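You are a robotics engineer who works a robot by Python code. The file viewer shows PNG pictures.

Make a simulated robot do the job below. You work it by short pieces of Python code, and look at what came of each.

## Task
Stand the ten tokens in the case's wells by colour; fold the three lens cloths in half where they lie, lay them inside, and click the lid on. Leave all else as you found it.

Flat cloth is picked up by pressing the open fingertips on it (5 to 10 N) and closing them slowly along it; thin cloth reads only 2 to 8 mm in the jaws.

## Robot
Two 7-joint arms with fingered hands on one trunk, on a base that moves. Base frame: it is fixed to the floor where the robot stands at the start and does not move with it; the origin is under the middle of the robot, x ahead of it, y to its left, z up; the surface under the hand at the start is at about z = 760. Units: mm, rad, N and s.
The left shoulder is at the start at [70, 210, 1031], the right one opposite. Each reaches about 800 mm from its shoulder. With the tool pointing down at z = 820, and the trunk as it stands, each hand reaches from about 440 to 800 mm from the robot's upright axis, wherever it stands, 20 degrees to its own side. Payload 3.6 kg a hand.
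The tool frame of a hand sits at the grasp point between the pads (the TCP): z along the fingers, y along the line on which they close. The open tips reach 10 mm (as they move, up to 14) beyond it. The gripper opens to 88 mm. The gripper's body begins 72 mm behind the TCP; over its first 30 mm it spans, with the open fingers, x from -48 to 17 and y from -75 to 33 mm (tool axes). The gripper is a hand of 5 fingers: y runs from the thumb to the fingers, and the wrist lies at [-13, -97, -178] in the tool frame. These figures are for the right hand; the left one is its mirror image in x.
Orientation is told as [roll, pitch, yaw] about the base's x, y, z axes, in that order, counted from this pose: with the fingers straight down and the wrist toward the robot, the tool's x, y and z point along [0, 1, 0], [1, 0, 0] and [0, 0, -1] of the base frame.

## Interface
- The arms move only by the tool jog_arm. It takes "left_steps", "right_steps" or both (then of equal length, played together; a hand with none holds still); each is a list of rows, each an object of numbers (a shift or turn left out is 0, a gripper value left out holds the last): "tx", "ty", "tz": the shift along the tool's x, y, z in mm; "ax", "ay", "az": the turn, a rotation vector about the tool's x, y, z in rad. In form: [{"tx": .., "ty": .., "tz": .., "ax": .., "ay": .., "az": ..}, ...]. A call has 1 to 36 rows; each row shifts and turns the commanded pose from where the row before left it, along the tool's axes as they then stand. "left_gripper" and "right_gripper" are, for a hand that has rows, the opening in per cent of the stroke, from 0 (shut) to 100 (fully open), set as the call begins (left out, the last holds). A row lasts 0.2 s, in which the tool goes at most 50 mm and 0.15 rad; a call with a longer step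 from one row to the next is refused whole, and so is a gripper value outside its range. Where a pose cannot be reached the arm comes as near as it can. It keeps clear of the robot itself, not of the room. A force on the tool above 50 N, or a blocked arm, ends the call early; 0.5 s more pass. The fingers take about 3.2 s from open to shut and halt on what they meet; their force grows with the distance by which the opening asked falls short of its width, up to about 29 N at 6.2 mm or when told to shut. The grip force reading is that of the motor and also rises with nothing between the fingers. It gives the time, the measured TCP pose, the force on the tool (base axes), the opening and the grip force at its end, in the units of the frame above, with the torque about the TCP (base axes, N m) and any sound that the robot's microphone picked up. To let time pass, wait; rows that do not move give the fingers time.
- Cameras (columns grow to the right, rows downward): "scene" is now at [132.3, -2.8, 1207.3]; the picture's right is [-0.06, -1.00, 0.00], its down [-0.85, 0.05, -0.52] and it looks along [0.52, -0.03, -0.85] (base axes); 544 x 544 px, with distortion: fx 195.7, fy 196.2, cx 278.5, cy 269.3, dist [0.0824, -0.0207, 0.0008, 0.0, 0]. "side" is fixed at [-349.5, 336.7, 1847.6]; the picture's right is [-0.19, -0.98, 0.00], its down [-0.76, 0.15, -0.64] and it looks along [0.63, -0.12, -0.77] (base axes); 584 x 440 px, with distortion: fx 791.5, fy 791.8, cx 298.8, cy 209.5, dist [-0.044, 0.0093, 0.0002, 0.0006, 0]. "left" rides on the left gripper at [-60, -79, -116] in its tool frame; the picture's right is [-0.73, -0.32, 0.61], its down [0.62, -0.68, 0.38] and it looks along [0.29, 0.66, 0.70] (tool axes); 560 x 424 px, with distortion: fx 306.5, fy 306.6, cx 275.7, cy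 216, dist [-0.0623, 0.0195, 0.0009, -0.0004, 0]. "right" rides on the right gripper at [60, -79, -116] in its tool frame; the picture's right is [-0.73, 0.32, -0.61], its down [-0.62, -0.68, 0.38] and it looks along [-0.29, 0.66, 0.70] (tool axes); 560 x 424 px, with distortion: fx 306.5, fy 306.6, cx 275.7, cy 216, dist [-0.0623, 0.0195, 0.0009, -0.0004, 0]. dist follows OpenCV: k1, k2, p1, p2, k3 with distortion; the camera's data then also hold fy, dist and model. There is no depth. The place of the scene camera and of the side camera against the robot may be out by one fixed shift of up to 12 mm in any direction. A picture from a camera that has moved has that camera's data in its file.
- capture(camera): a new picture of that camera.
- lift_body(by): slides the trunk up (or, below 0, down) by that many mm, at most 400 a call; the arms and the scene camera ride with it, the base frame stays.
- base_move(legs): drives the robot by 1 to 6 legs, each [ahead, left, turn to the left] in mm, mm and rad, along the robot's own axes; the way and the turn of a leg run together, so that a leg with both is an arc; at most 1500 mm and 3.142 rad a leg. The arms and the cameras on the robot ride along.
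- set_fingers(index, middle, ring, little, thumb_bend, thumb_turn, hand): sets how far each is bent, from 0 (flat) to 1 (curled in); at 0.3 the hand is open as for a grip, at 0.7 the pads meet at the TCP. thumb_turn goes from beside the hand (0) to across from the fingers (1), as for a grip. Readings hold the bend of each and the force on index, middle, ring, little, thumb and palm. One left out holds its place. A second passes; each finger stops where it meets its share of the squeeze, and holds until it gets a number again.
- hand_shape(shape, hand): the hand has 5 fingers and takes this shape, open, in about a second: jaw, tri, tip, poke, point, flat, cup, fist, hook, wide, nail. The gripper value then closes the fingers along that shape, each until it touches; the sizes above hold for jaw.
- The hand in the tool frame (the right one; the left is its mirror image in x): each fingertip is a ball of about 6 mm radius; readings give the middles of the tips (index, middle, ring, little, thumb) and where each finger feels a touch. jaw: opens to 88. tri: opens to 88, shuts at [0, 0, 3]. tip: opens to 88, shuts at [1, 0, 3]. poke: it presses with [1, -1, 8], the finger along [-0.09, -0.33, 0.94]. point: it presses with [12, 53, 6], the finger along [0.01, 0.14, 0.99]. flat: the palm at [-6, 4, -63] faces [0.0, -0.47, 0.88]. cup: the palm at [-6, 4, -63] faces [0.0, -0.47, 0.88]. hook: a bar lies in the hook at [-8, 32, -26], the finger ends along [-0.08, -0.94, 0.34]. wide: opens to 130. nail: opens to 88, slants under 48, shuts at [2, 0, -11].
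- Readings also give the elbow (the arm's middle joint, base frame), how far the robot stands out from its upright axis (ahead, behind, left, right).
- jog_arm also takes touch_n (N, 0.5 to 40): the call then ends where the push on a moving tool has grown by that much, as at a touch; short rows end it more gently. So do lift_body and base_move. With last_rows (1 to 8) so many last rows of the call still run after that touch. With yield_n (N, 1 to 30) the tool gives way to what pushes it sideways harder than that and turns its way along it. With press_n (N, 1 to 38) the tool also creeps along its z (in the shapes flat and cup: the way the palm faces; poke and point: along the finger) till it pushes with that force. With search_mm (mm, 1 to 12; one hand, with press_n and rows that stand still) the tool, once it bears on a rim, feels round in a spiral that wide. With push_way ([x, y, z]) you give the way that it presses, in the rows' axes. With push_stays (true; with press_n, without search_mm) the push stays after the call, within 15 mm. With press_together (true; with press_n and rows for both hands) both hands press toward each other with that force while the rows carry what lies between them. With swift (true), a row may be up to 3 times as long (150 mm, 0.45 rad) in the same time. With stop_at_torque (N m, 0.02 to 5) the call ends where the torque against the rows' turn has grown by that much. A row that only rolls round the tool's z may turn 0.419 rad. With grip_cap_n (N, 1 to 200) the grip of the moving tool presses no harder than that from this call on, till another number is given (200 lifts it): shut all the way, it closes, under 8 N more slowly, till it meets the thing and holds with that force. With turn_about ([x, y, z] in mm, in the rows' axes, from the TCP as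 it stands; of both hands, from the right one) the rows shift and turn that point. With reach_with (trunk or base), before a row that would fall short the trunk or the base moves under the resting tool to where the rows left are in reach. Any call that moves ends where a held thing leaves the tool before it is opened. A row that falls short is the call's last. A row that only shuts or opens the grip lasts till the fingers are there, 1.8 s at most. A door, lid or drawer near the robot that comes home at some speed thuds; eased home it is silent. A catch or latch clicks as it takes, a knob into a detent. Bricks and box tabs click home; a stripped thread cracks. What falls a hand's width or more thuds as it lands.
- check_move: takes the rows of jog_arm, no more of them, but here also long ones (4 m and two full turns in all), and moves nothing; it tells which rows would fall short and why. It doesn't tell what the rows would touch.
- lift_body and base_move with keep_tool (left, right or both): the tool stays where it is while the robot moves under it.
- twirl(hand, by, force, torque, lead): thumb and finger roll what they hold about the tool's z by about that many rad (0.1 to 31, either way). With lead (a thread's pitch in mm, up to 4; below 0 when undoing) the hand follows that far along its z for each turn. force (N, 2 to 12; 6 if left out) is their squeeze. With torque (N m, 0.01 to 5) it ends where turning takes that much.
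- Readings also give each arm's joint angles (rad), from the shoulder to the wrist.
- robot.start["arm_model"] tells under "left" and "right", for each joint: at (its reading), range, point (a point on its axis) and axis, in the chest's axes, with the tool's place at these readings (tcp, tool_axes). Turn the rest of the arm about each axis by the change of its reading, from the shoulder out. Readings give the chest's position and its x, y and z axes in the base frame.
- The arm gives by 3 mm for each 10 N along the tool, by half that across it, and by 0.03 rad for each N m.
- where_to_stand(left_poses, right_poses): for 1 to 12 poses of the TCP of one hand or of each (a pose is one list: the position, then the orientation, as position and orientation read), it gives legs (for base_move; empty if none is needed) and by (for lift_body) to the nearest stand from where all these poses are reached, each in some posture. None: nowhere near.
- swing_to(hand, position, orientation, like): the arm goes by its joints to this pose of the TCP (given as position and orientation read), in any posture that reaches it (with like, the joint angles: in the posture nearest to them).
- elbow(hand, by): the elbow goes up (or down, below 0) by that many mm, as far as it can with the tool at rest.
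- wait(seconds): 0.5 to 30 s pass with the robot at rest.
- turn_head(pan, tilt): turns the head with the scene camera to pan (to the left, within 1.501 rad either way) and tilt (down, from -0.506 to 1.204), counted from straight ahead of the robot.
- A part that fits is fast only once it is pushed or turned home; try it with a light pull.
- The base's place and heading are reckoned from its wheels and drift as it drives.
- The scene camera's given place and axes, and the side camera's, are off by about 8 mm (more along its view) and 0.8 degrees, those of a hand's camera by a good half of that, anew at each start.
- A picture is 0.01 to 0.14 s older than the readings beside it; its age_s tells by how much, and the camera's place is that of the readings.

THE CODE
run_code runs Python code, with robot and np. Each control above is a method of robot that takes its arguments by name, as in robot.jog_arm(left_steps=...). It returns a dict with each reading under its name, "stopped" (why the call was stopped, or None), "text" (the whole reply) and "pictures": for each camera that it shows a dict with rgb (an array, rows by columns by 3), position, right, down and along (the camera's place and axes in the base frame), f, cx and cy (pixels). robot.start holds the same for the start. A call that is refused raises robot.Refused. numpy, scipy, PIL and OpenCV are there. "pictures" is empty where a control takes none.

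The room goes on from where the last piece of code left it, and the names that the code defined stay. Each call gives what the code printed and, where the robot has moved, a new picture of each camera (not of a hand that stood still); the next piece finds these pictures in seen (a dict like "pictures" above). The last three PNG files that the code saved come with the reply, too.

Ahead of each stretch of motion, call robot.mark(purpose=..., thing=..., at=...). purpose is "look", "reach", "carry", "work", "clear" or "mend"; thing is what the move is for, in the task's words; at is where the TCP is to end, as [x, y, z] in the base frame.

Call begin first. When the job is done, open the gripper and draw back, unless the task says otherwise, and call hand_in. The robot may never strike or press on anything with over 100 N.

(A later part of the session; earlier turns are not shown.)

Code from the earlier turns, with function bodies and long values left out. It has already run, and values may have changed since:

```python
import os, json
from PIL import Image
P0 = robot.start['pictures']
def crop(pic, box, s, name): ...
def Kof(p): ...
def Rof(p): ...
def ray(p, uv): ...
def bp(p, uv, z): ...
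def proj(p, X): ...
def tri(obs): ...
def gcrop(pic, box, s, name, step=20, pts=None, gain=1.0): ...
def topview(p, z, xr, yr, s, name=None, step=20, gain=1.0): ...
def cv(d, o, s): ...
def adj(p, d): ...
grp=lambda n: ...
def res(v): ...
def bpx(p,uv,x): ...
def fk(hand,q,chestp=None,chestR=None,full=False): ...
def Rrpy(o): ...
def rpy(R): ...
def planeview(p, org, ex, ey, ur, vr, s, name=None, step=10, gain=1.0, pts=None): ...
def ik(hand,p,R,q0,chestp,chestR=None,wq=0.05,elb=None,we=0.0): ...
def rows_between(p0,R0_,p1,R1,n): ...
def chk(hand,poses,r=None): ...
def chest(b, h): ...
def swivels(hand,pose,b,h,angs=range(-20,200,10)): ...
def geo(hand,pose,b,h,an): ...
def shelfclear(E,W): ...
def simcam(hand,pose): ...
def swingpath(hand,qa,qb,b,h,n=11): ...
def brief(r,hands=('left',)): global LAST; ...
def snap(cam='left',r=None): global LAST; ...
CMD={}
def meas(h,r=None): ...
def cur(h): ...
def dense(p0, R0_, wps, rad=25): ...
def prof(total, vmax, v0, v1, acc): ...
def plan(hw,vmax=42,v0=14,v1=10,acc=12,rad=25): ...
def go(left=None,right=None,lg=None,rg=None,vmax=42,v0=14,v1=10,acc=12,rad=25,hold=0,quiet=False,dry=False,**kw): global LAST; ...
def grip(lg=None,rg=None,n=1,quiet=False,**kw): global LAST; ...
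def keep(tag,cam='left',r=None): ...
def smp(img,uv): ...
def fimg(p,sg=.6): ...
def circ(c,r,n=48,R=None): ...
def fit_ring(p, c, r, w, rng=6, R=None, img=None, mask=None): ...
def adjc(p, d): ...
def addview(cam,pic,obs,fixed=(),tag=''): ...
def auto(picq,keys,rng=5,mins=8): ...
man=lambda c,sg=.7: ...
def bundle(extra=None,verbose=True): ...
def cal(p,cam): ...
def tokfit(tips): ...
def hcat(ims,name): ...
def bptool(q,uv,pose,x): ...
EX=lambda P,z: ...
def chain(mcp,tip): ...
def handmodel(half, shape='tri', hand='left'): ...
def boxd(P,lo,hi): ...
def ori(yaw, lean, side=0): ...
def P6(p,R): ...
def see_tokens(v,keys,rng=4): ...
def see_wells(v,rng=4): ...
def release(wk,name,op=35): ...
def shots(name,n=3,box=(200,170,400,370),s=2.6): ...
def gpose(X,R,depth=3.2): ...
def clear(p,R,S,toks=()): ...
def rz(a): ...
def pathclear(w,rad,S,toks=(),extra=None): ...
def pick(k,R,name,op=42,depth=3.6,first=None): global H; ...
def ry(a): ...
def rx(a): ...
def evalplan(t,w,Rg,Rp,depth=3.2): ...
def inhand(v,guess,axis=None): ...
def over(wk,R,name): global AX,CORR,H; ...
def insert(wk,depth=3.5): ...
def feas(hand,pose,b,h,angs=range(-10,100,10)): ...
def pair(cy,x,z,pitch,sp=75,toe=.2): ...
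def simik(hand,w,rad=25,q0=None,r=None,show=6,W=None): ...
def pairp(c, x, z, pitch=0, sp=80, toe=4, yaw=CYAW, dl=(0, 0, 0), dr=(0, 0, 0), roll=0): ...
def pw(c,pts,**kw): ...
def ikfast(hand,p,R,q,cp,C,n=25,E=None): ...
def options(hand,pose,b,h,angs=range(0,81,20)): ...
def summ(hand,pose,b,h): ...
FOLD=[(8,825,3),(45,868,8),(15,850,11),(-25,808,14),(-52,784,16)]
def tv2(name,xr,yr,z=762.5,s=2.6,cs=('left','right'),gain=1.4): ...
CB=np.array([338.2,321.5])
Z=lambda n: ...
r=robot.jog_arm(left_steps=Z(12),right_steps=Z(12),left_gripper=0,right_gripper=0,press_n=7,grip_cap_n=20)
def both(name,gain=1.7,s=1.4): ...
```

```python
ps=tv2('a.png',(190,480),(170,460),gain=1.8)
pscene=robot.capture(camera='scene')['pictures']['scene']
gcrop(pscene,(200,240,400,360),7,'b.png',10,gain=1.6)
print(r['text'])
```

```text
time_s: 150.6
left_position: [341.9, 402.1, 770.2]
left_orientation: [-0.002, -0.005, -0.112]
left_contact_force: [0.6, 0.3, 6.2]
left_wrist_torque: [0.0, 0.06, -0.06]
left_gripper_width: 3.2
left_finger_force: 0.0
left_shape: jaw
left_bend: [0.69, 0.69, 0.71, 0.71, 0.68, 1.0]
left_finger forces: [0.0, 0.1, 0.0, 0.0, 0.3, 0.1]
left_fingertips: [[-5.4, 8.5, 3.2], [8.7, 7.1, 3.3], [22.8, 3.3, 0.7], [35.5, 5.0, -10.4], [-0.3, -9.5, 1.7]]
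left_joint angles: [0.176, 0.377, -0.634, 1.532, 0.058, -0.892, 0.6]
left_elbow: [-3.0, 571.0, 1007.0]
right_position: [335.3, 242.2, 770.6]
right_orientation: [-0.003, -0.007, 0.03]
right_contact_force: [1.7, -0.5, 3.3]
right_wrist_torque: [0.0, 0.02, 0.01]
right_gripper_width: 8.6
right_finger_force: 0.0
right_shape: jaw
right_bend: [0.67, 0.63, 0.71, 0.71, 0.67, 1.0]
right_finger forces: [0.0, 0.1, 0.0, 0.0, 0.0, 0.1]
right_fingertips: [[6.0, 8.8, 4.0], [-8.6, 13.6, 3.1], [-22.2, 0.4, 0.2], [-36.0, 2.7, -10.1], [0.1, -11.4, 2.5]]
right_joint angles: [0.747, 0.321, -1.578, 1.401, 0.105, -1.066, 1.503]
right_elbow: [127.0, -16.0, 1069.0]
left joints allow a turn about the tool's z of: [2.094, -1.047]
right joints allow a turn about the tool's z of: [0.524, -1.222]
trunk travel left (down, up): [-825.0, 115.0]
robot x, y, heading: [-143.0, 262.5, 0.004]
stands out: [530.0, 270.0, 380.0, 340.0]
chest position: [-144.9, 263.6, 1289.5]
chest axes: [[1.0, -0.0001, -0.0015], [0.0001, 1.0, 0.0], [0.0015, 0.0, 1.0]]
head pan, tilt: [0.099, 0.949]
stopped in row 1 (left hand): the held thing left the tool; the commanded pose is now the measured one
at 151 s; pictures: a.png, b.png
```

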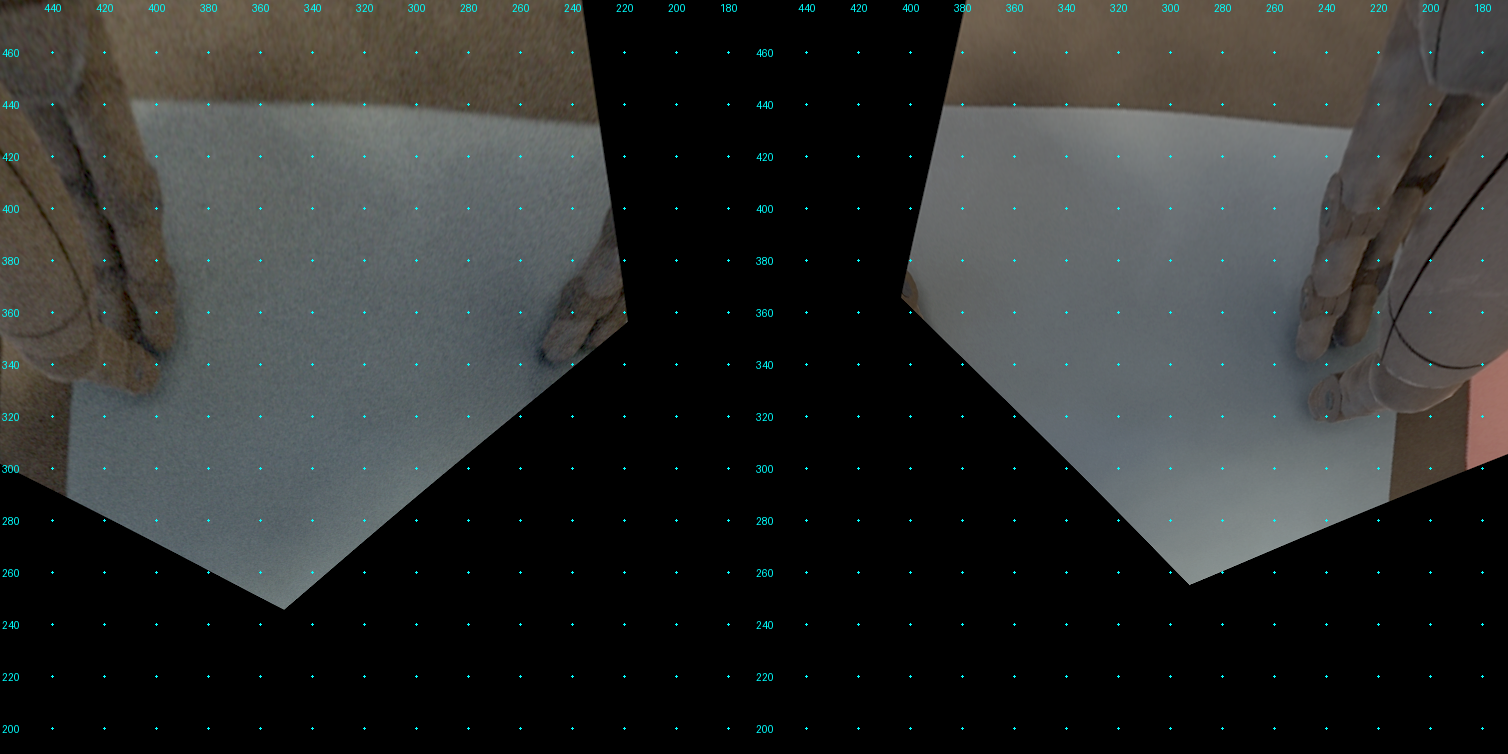

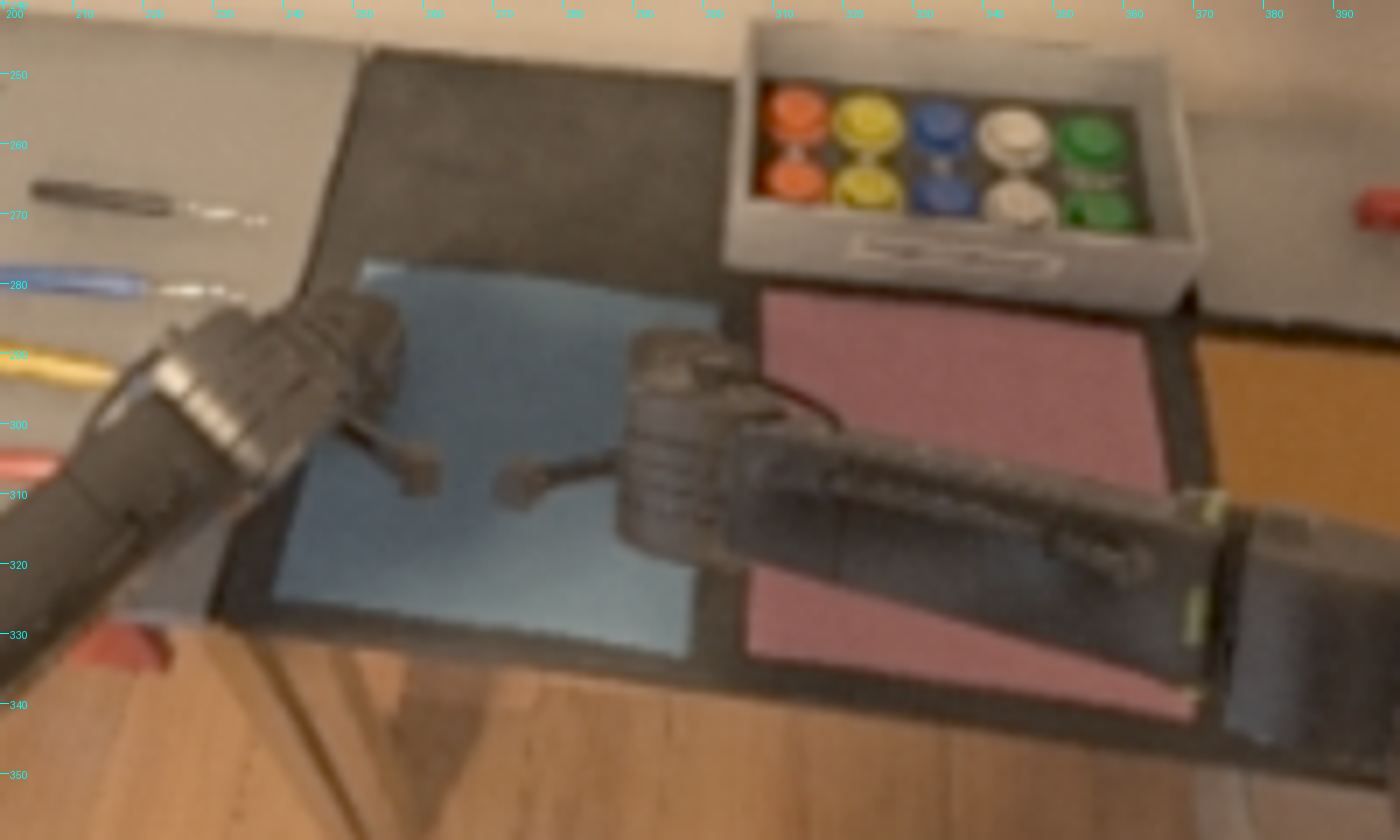

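```python
CB=np.array([329.5,323.]); CMD.clear()
robot.mark(purpose='mend', thing='blue lens cloth', at=pairp(CB,0,770)[1][:3])
pl_,Rl_=cur('left'); pr_,Rr_=cur('right')
go(left=[P6(pl_+[0,0,9],Rl_)],right=[P6(pr_+[0,0,9],Rr_)],vmax=6,v0=4,v1=5,quiet=True)
r=go(**pw(CB,[(0,779,0),(0,775,0)]),lg=100,rg=100,vmax=1.2,v0=1.2,v1=1.2,acc=0,rad=3,hold=3)
B0={h:(np.array(r[h+'_contact_force']),np.array(r[h+'_wrist_torque'])) for h in ('left','right')}
def bal(r):
    for h in ('left','right'):
        F=np.array(r.get(h+'_mean force') or r[h+'_contact_force'])-B0[h][0]; T=np.array(r[h+'_wrist_torque'])-B0[h][1]
        t=np.array(r[h+'_fingertips']); print(h,'z %.1f'%r[h+'_position'][2],'F',F,'T',np.array2string(T,precision=2),'w',r[h+'_gripper_width'],'gf',r[h+'_finger_force'],'tips',t[[0,1,2,4],1:].ravel(),r[h+'_finger forces'])
    if r['stopped']: print(r['stopped'])
r=robot.jog_arm(left_steps=Z(8),right_steps=Z(8),press_n=8); LAST=r; CMD.clear(); bal(r)
```

```text
t 154.8 stopped=None
 left p [332.5, 403.4, 773.0] o [-0.002, -0.002, -0.112] F [0.3, 0.4, 0.7] T [-0.04, 0.05, -0.07] w 86.8 gf 0.0 ff [0.0, 0.0, 0.0, 0.1, 0.0, 0.0]
   q [0.147, 0.391, -0.628, 1.581, 0.051, -0.911, 0.607] elb [-11.0, 575.0, 1006.0]
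 right p [326.2, 242.9, 773.7] o [-0.003, -0.005, 0.03] F [0.0, 0.0, 0.7] T [-0.02, 0.06, 0.01] w 84.6 gf 0.1 ff [0.0, 0.0, 0.0, 0.0, 0.0, 0.0]
   q [0.735, 0.337, -1.574, 1.45, 0.091, -1.1, 1.508] elb [124.0, -21.0, 1068.0]
  left joints allow a turn about the tool's z of: [2.269, -1.047] | right joints allow a turn about the tool's z of: [0.524, -1.222]
left z 768.8 F [-0.9  0.8  5.1] T [-0.02 -0.39  0.06] w 85.3 gf 0.1 tips [ 47.9   2.4  49.6   3.3  50.1  -0.1 -50.9   0.8] [0.1, 0.1, 0.0, 0.0, 0.1, 0.0]
right z 769.3 F [-0.9 -0.2  3.9] T [-0.07 -0.34 -0.06] w 84.6 gf 0.0 tips [ 49.3   1.8  48.7   3.3  50.4  -0.4 -50.8   1.2] [0.0, 0.1, 0.0, 0.0, 0.1, 0.1]
at 157 s; pictures: scene, right, left, side
```

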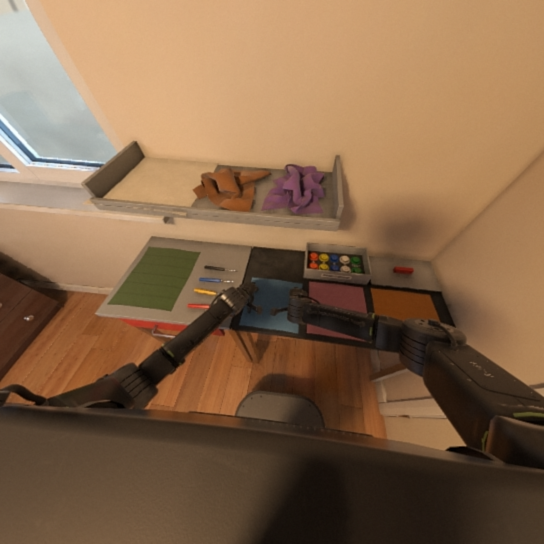

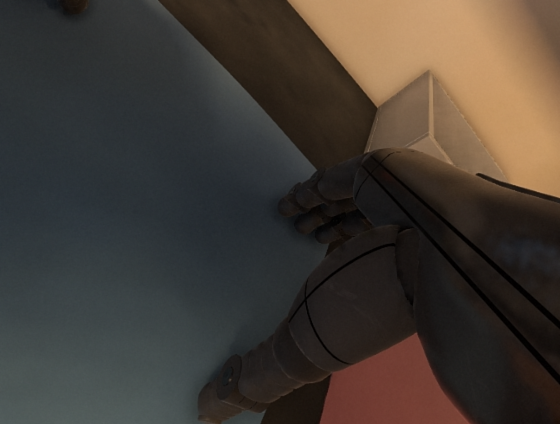

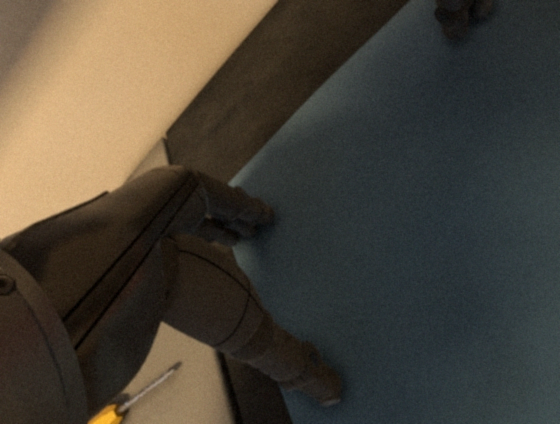

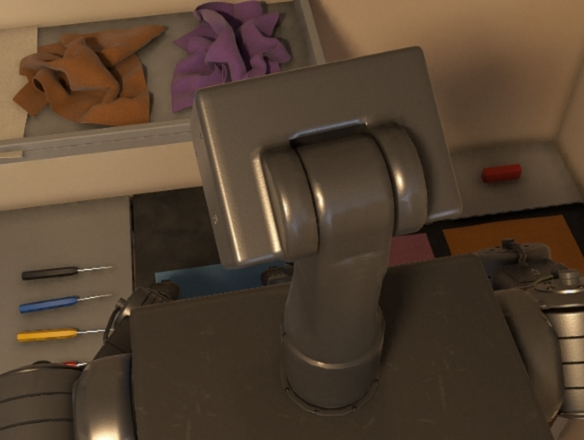

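```python
def bal(r):
    o={}
    for h in ('left','right'):
        F=np.array(r[h+'_contact_force'])-B0[h][0]; T=np.array(r[h+'_wrist_torque'])-B0[h][1]; o[h]=(F,T)
        t=np.array(r[h+'_fingertips']); print(h,'z %.1f'%r[h+'_position'][2],'pitch',r[h+'_orientation'][1],'F',F,'T',np.array2string(T,precision=2),'w',r[h+'_gripper_width'],'gf',r[h+'_finger_force'],'tips',t[[0,1,2,4],1:].ravel(),r[h+'_finger forces'])
    if r['stopped']: print(r['stopped'])
    return o
bal(LAST)
r=robot.jog_arm(left_steps=[{'ax':-.008}]*2+Z(4),right_steps=[{'ax':-.008}]*2+Z(4),press_n=9); LAST=r; bal(r)
```

```text
left z 768.8 pitch -0.016 F [-1.5  1.4  7.9] T [-0.02 -0.39  0.06] w 85.3 gf 0.1 tips [ 47.9   2.4  49.6   3.3  50.1  -0.1 -50.9   0.8] [0.1, 0.1, 0.0, 0.0, 0.1, 0.0]
right z 769.3 pitch -0.011 F [-2.2 -1.2  7.5] T [-0.07 -0.34 -0.06] w 84.6 gf 0.0 tips [ 49.3   1.8  48.7   3.3  50.4  -0.4 -50.8   1.2] [0.0, 0.1, 0.0, 0.0, 0.1, 0.1]
left z 768.5 pitch -0.023 F [-1.   1.2  7.3] T [ 0.06 -0.08  0.04] w 82.1 gf 0.0 tips [ 47.9   2.4  49.6   3.3  50.1  -0.1 -50.9   0.8] [0.1, 0.0, 0.0, 0.0, 0.3, 0.0]
right z 768.5 pitch -0.024 F [-3.2 -1.8  7.1] T [-0.05 -0.23 -0.12] w 79.2 gf 0.0 tips [ 49.3   1.8  50.4   2.6  50.4  -0.4 -50.8   1.2] [0.0, 0.0, 0.0, 0.0, 0.1, 0.0]
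at 159 s; pictures: scene, right, left, side
```

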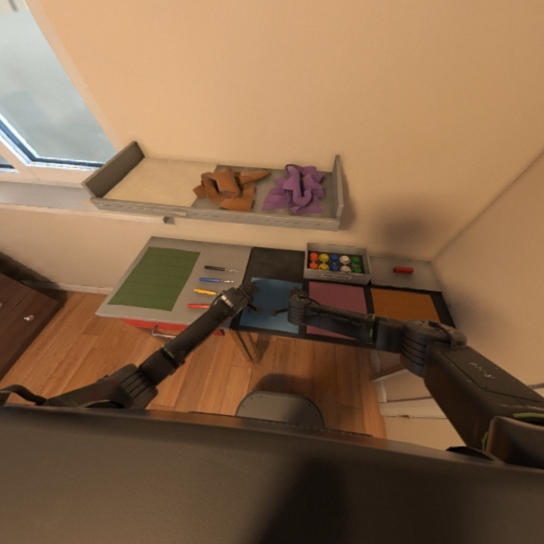

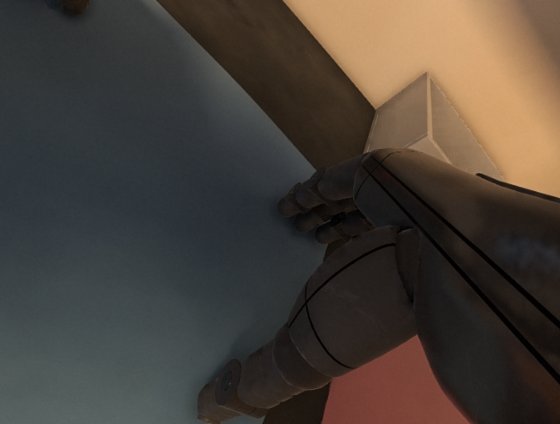

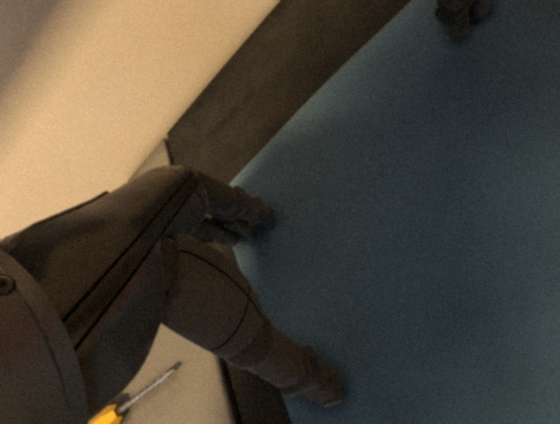

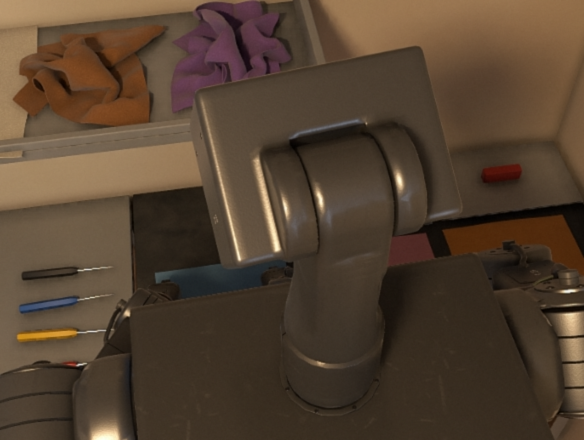

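```python
robot.mark(purpose='work', thing='blue lens cloth', at=[float(x) for x in LAST['right_position']])
r=robot.jog_arm(left_steps=Z(3),right_steps=[{'ax':-.004}]+Z(2),left_gripper=70,right_gripper=70,press_n=9,grip_cap_n=7); LAST=r; bal(r); print(r['time_s'])
ps=both('a.png')
```

```text
left z 769.5 pitch -0.016 F [-3.5  0.5 11.4] T [0.07 0.24 0.02] w 73.4 gf 7.2 tips [ 39.2   3.2  45.2   2.9  37.8   0.1 -42.3   2. ] [0.0, 0.0, 0.0, 0.0, 0.1, 0.1]
right z 769.5 pitch -0.016 F [-2.2 -0.8 10.4] T [0.   0.18 0.01] w 71.6 gf 7.2 tips [ 37.    4.6  44.6   3.2  37.    0.5 -41.4   1.4] [0.1, 0.0, 0.1, 0.0, 0.1, 0.1]
159.7
at 160 s; pictures: scene, right, left, side, a.png
```

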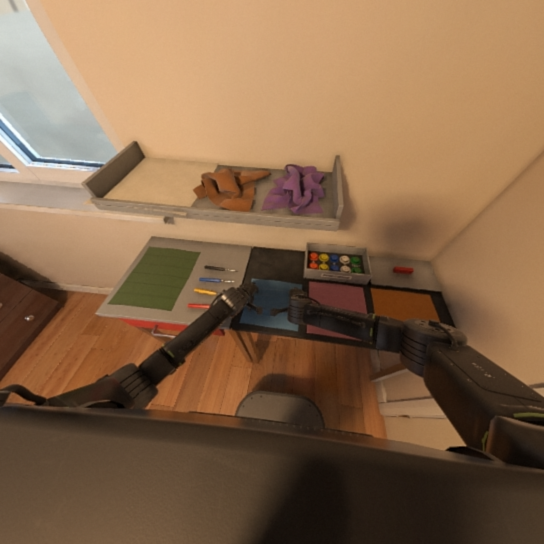

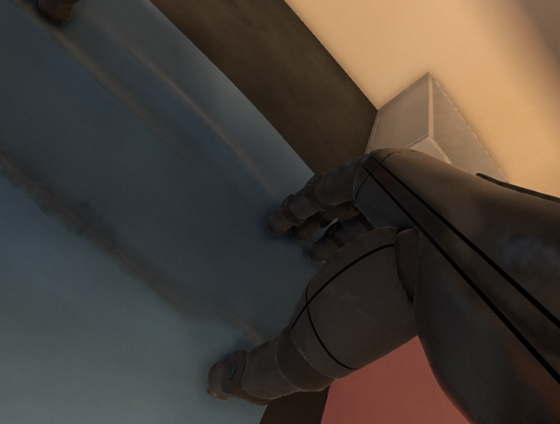

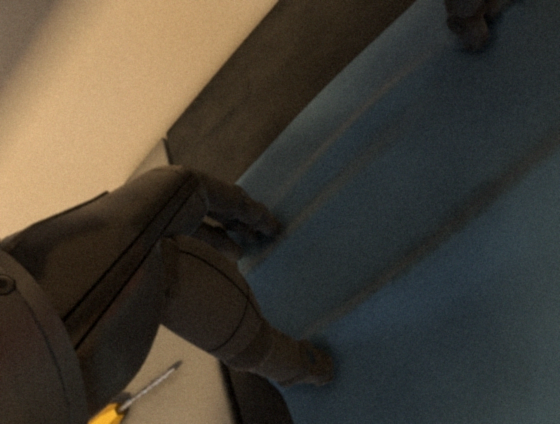

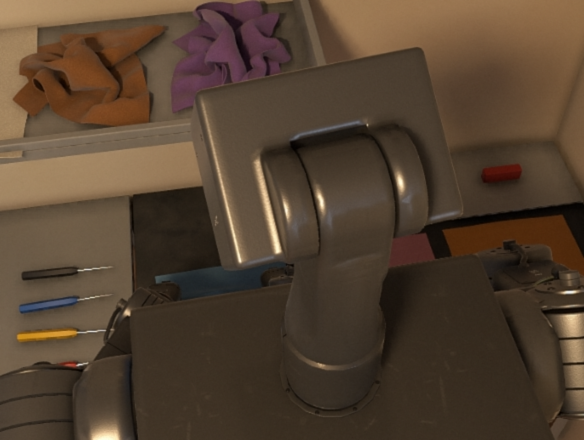

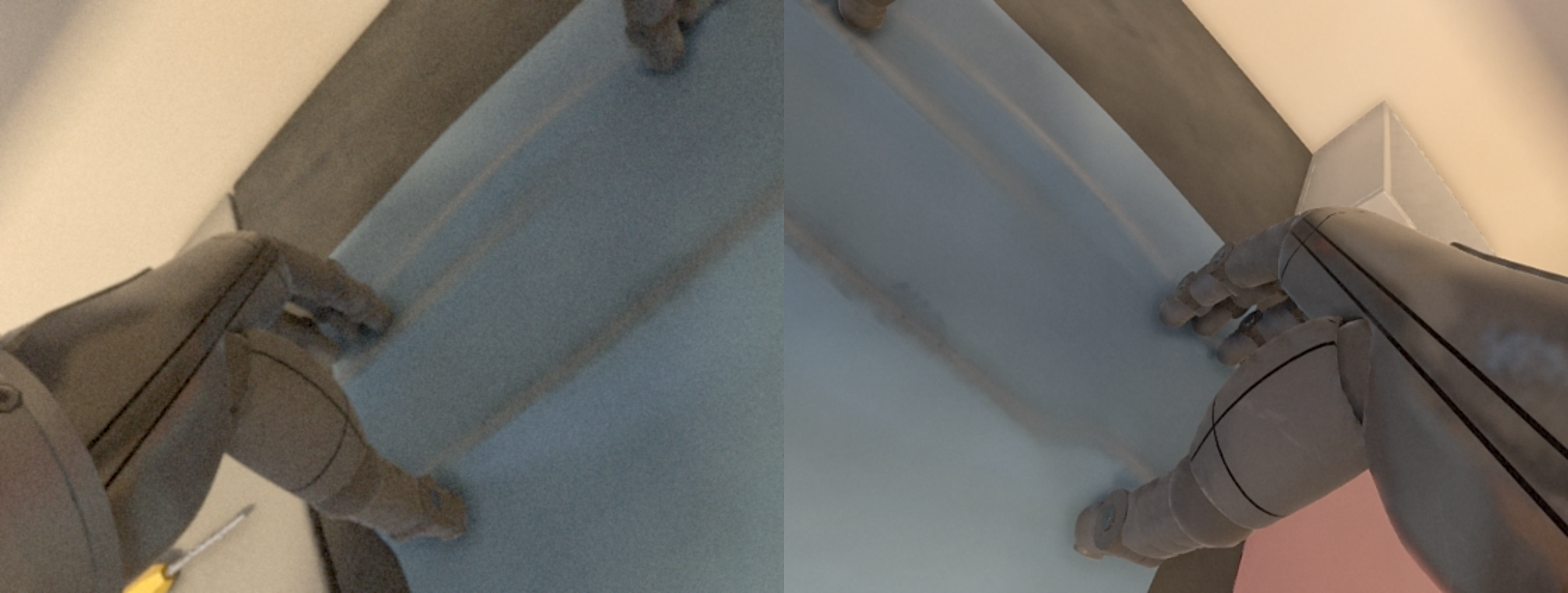

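```python
r=robot.jog_arm(left_steps=[{'ax':.004}]*2+Z(4),right_steps=[{'ax':.003}]*2+Z(4),left_gripper=35,right_gripper=35,press_n=8,grip_cap_n=25); LAST=r; bal(r); print(r['time_s'])
ps=both('a.png')
```

```text
left z 769.8 pitch -0.016 F [0.5 0.  3. ] T [-0.05  0.03 -0.02] w 33.1 gf 0.1 tips [ 24.4   2.9  22.4   4.   21.9   0.7 -20.8   2.1] [0.1, 0.0, 0.0, 0.0, 0.1, 0.1]
right z 769.7 pitch -0.023 F [-0.1  0.2  1.1] T [-0.01 -0.07 -0.02] w 15.8 gf 2.7 tips [10.5  3.6 16.5  2.6 10.6 -0.2 -9.7  0.4] [0.0, 0.0, 0.0, 0.0, 0.0, 0.0]
stopped in row 6 (left hand): the held thing left the tool; the commanded pose is now the measured one
161.9
at 162 s; pictures: scene, right, left, side, a.png
```

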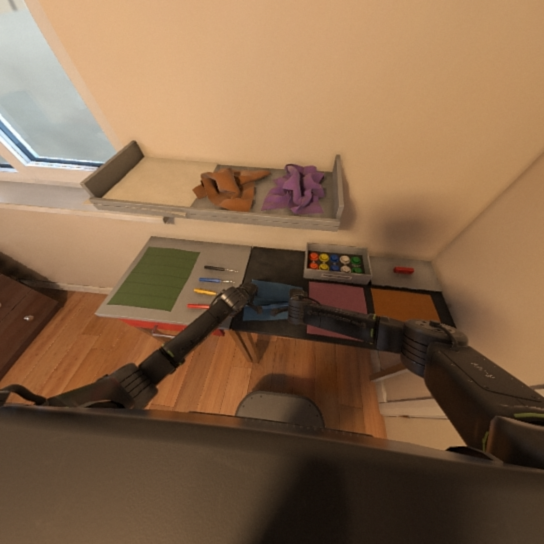

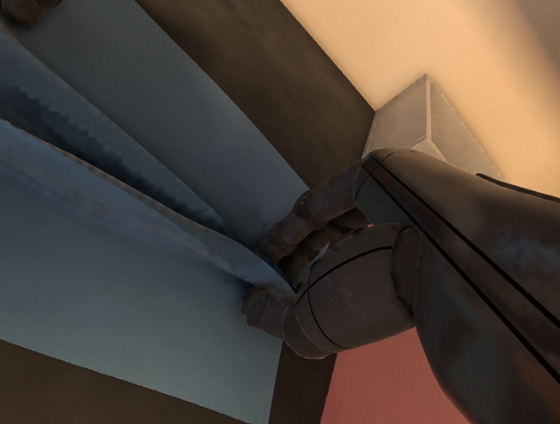

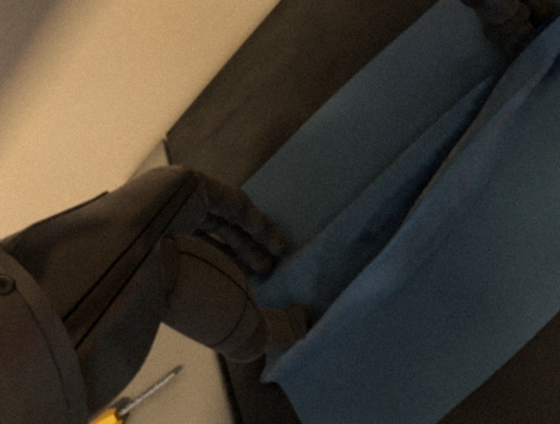

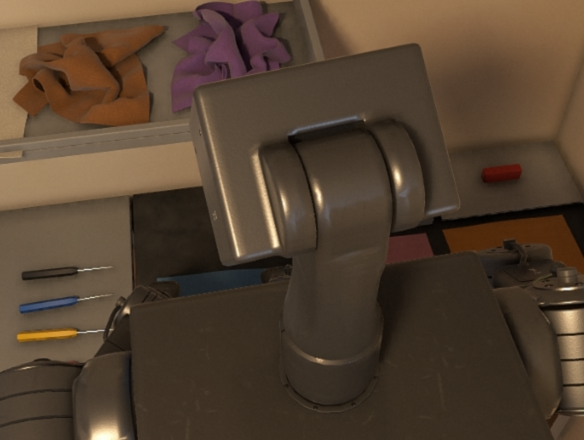

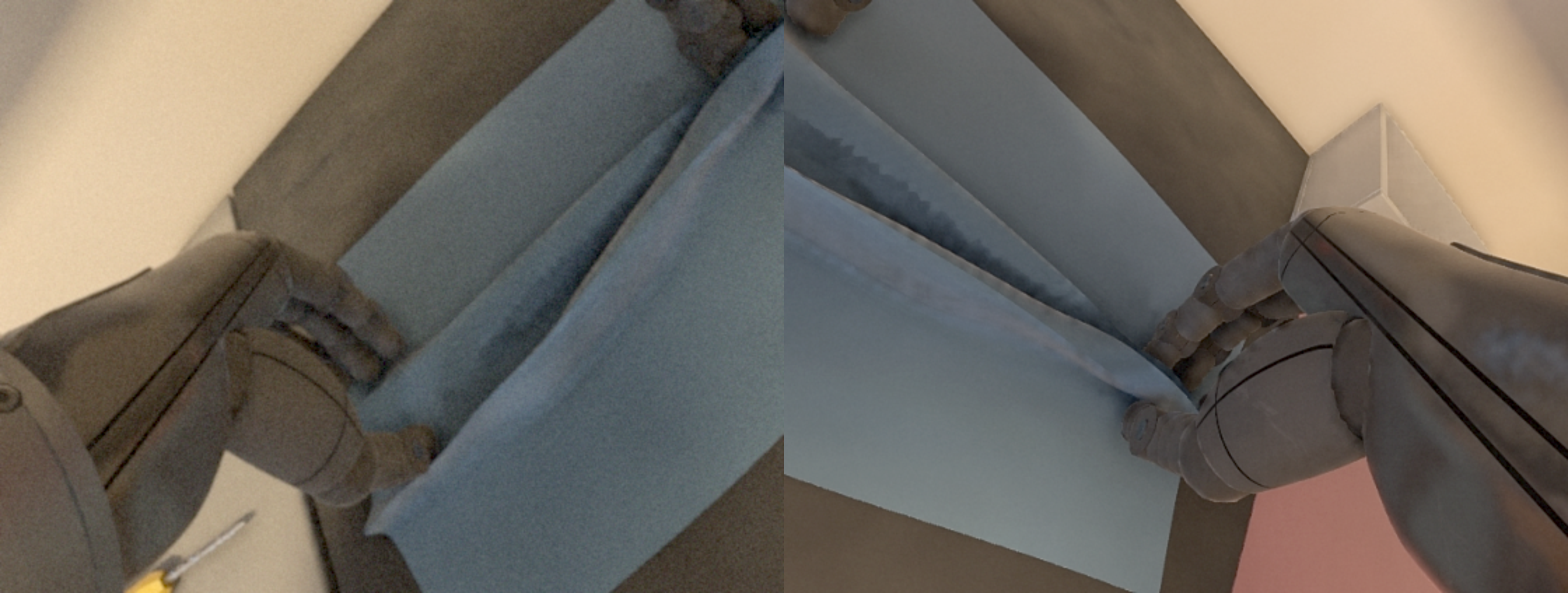

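```python
ps=tv2('a.png',(190,480),(170,460),gain=1.8,z=762)
pscene=robot.capture(camera='scene')['pictures']['scene']
gcrop(pscene,(220,260,340,350),10,'b.png',10,gain=1.6)
print(LAST['left_position'],LAST['right_position'])
```

```text
[334.7, 402.9, 769.8] [328.1, 243.1, 769.7]
at 163 s; pictures: a.png, b.png
```

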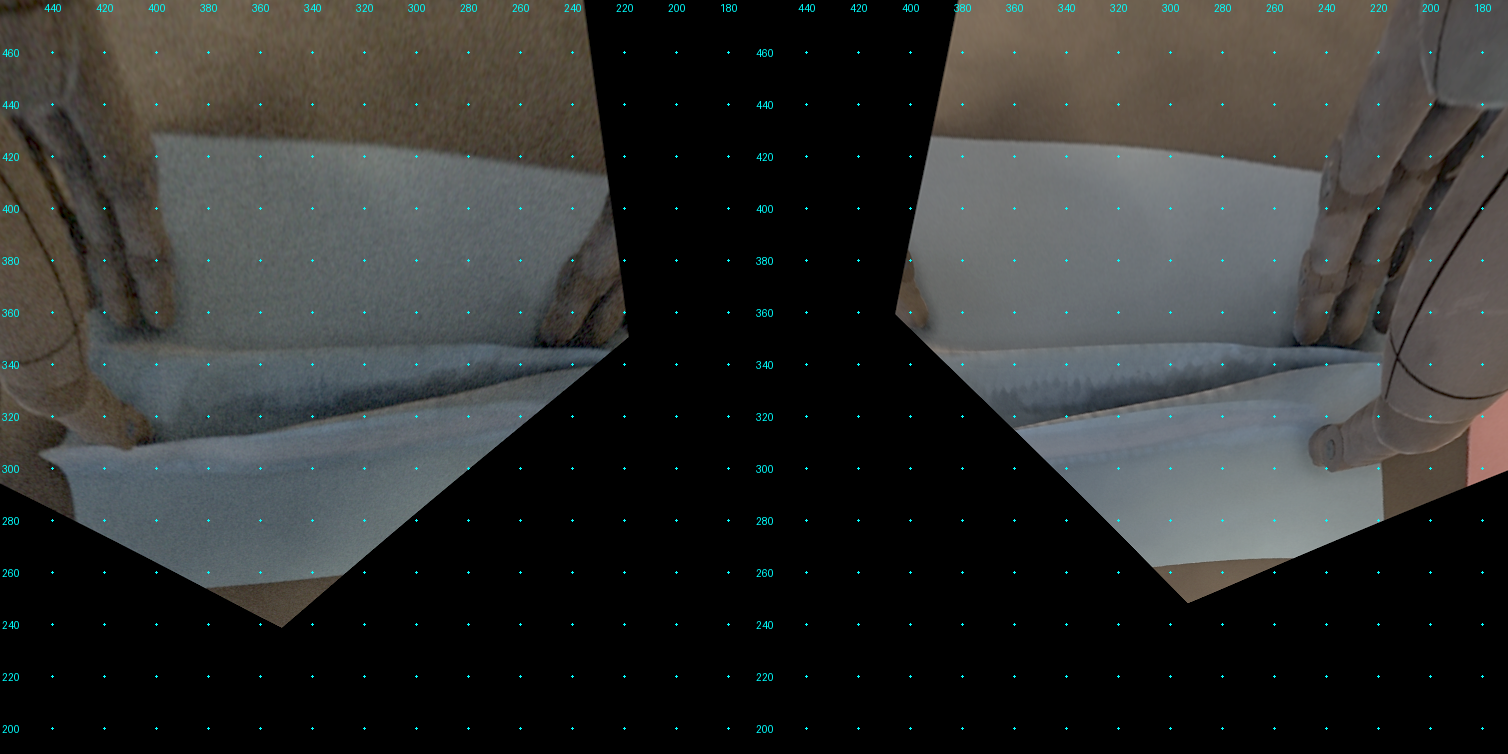

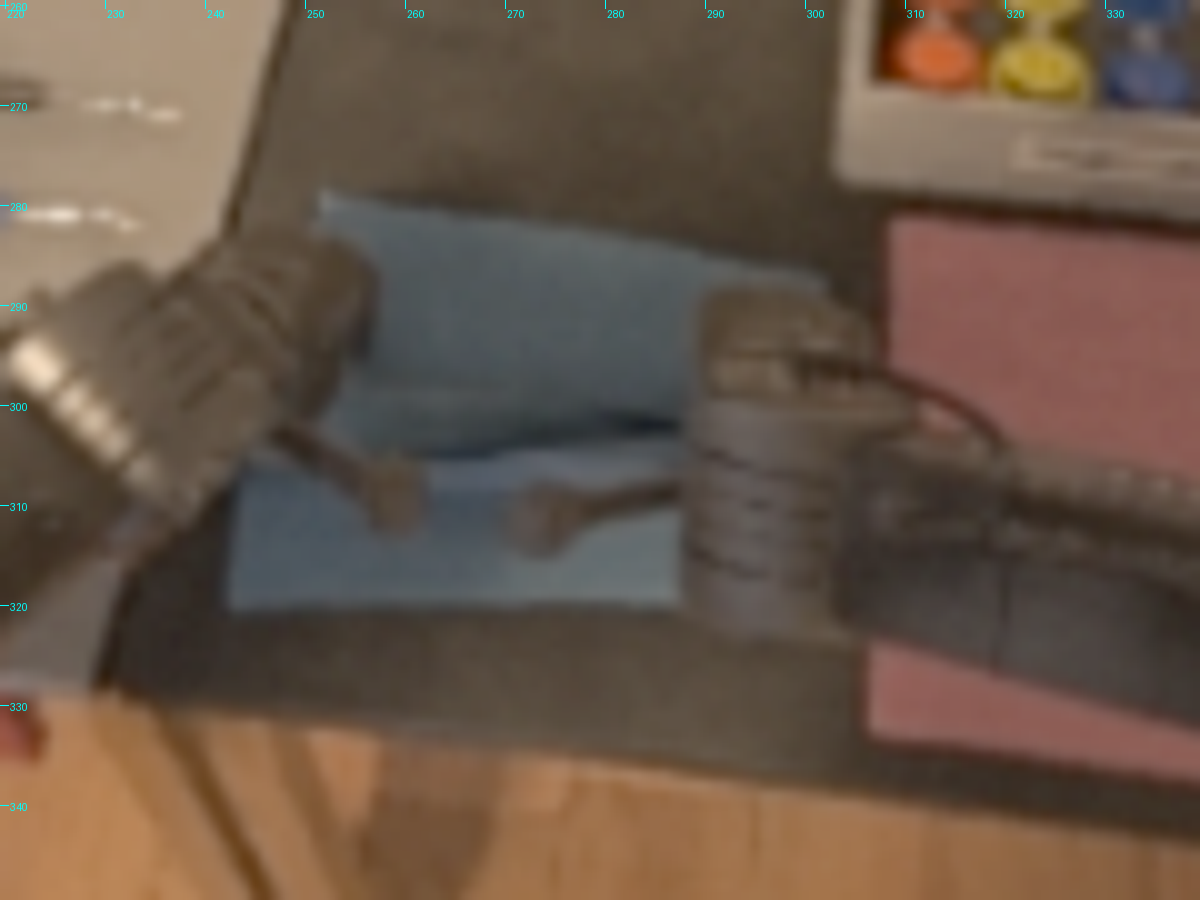

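```python
print(sorted(os.listdir('pics'))[-12:])
def enh(im,lo=1,hi=99):
    a=np.asarray(im).astype(float); g=a.mean(2); l,h=np.percentile(g,[lo,hi]); return Image.fromarray(np.clip((a-l)/(h-l)*255,0,255).astype(np.uint8))
enh(gcrop(ps['right'],(0,20,330,424),3,None,0)).save('a.png')
enh(gcrop(ps['left'],(220,0,560,424),3,None,0)).save('b.png')
```

```text
['181_right.json', '181_right.png', '181_scene.json', '181_scene.png', '181_side.json', '181_side.png', '182_left.json', '182_left.png', '183_right.json', '183_right.png', '184_scene.json', '184_scene.png']
at 163 s; pictures: a.png, b.png
```

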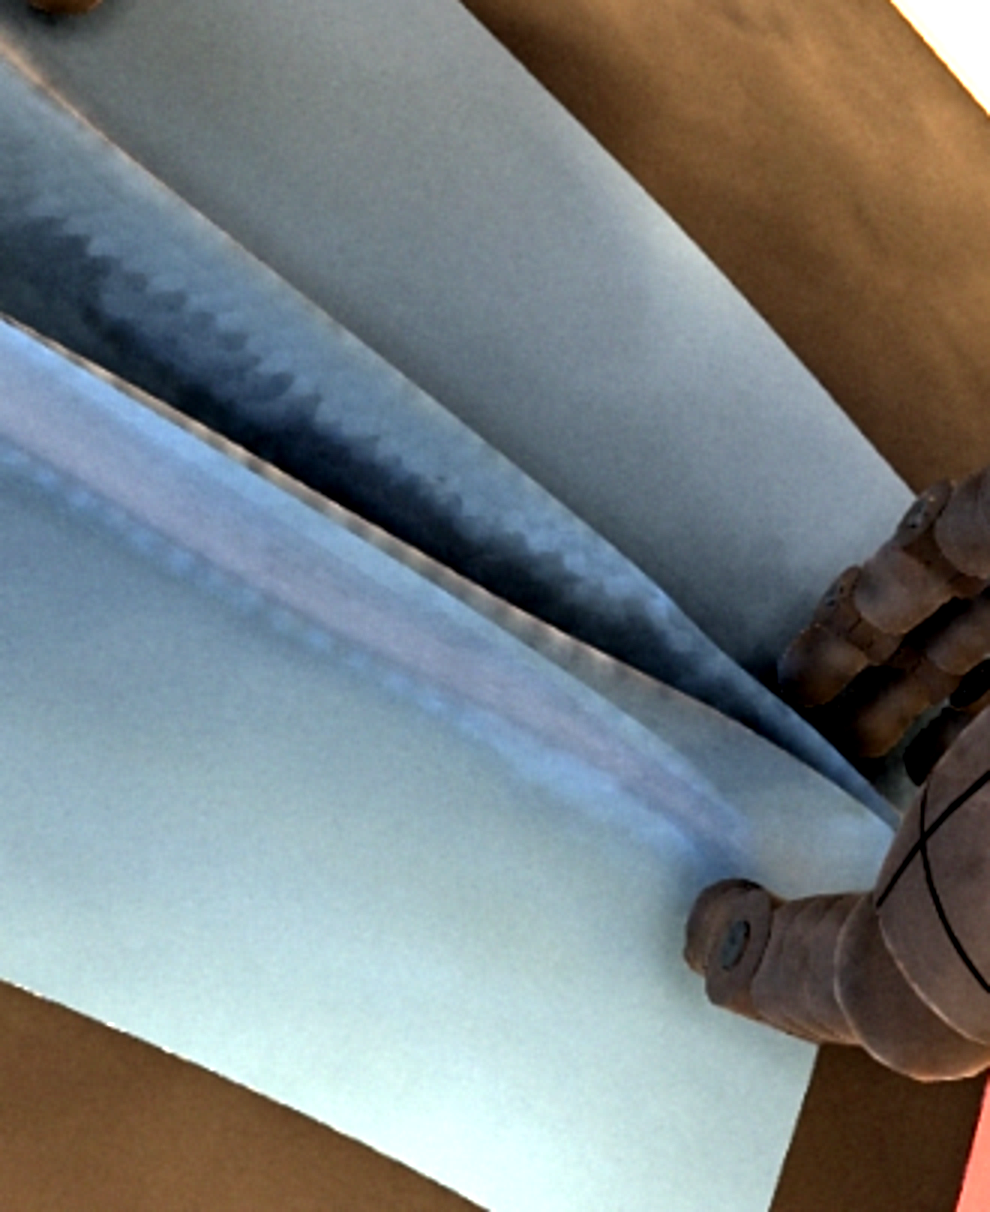

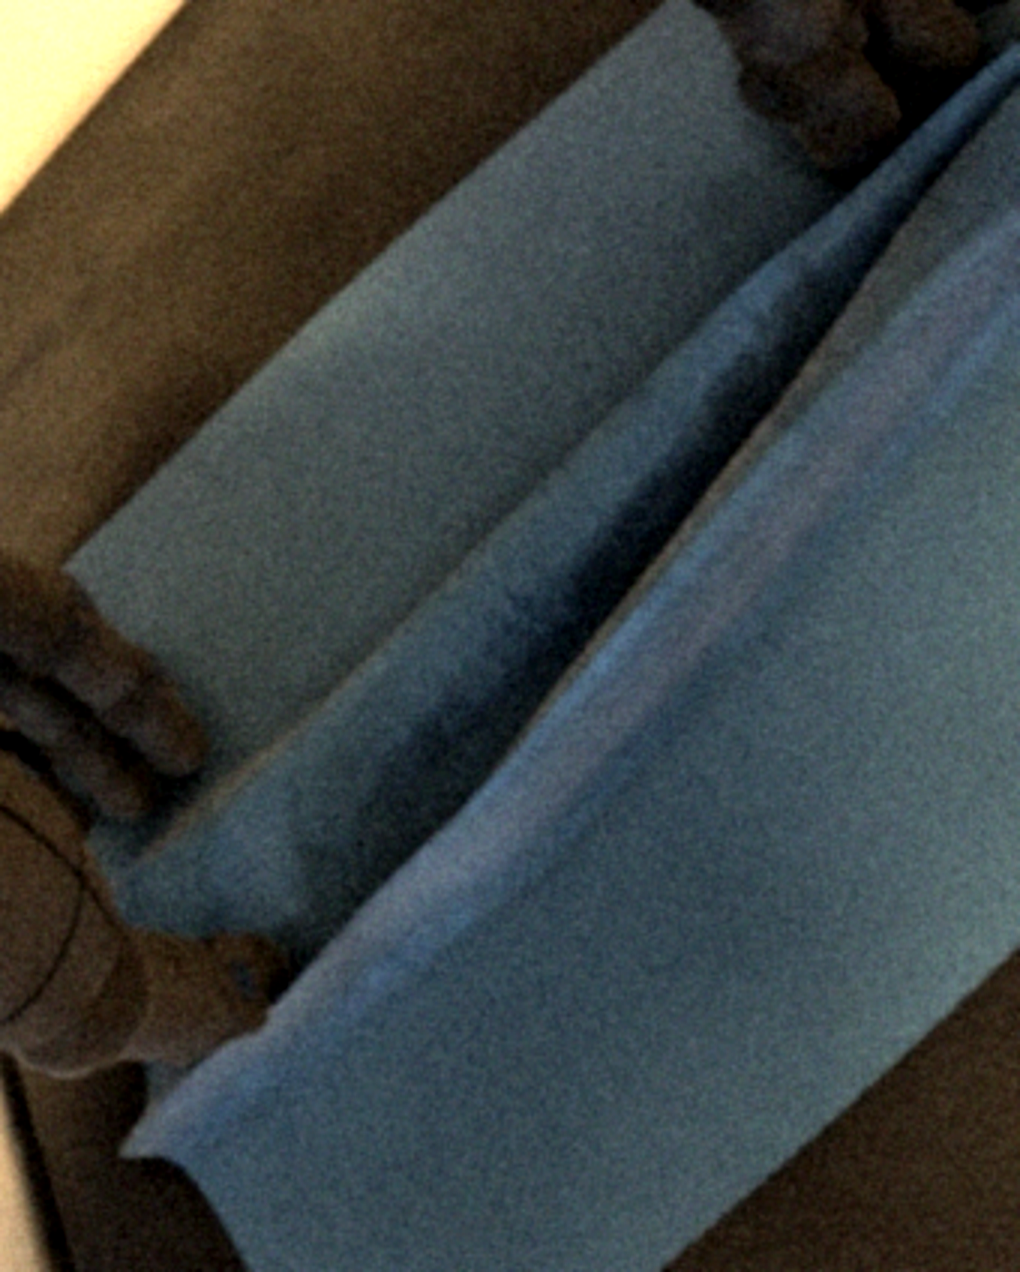

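```python
fs=sorted(os.listdir('pics'),key=lambda s:(int(s.split('_')[0]),s)); print([f for f in fs if f.endswith('png')][-32:])
print(open('pics/182_left.json').read()[:600])
def loadpic(n):
    d=json.load(open('pics/%s.json'%n)); cam=n.split('_')[1]; p=dict(P0[cam])
    for k in ('position','right','down','along'): p[k]=np.array(d[k])
    p['rgb']=np.asarray(Image.open('pics/%s.png'%n).convert('RGB')); return p
```

```text
['162_left.png', '163_right.png', '164_left.png', '164_right.png', '164_scene.png', '164_side.png', '165_left.png', '166_right.png', '167_scene.png', '171_left.png', '171_right.png', '171_scene.png', '171_side.png', '173_left.png', '173_right.png', '173_scene.png', '173_side.png', '175_left.png', '176_right.png', '177_left.png', '177_right.png', '177_scene.png', '177_side.png', '179_left.png', '180_right.png', '181_left.png', '181_right.png', '181_scene.png', '181_side.png', '182_left.png', '183_right.png', '184_scene.png']
{"position": [249.4, 352.2, 886.1], "right": [-0.393, -0.6862, -0.6121], "down": [-0.6022, 0.6952, -0.3925], "along": [0.6948, 0.2145, -0.6864], "f": 306.5, "cx": 275.7, "cy": 216.0, "fy": 306.6, "dist": [-0.0623, 0.0195, 0.0009, -0.0004, 0], "model": "radial", "age_s": 0.124}
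at 163 s; pictures: none, as the robot has not moved
```

```python
A=[topview(cal(loadpic(n),n.split('_')[1]),762,(230,460),(200,440),3.2,None,20,1.0) for n in ('175_left','176_right')]
hcat([enh(a,15,99.5) for a in A],'a.png')
A=[topview(cal(loadpic(n),n.split('_')[1]),762,(230,460),(200,440),3.2,None,20,1.0) for n in ('173_left','173_right')]
hcat([enh(a,15,99.5) for a in A],'b.png')
A=[topview(cal(loadpic(n),n.split('_')[1]),762,(230,460),(200,440),3.2,None,20,1.0) for n in ('165_left','166_right')]
hcat([enh(a,15,99.5) for a in A],'c.png')
```

```text
at 163 s; pictures: a.png, b.png, c.png
```

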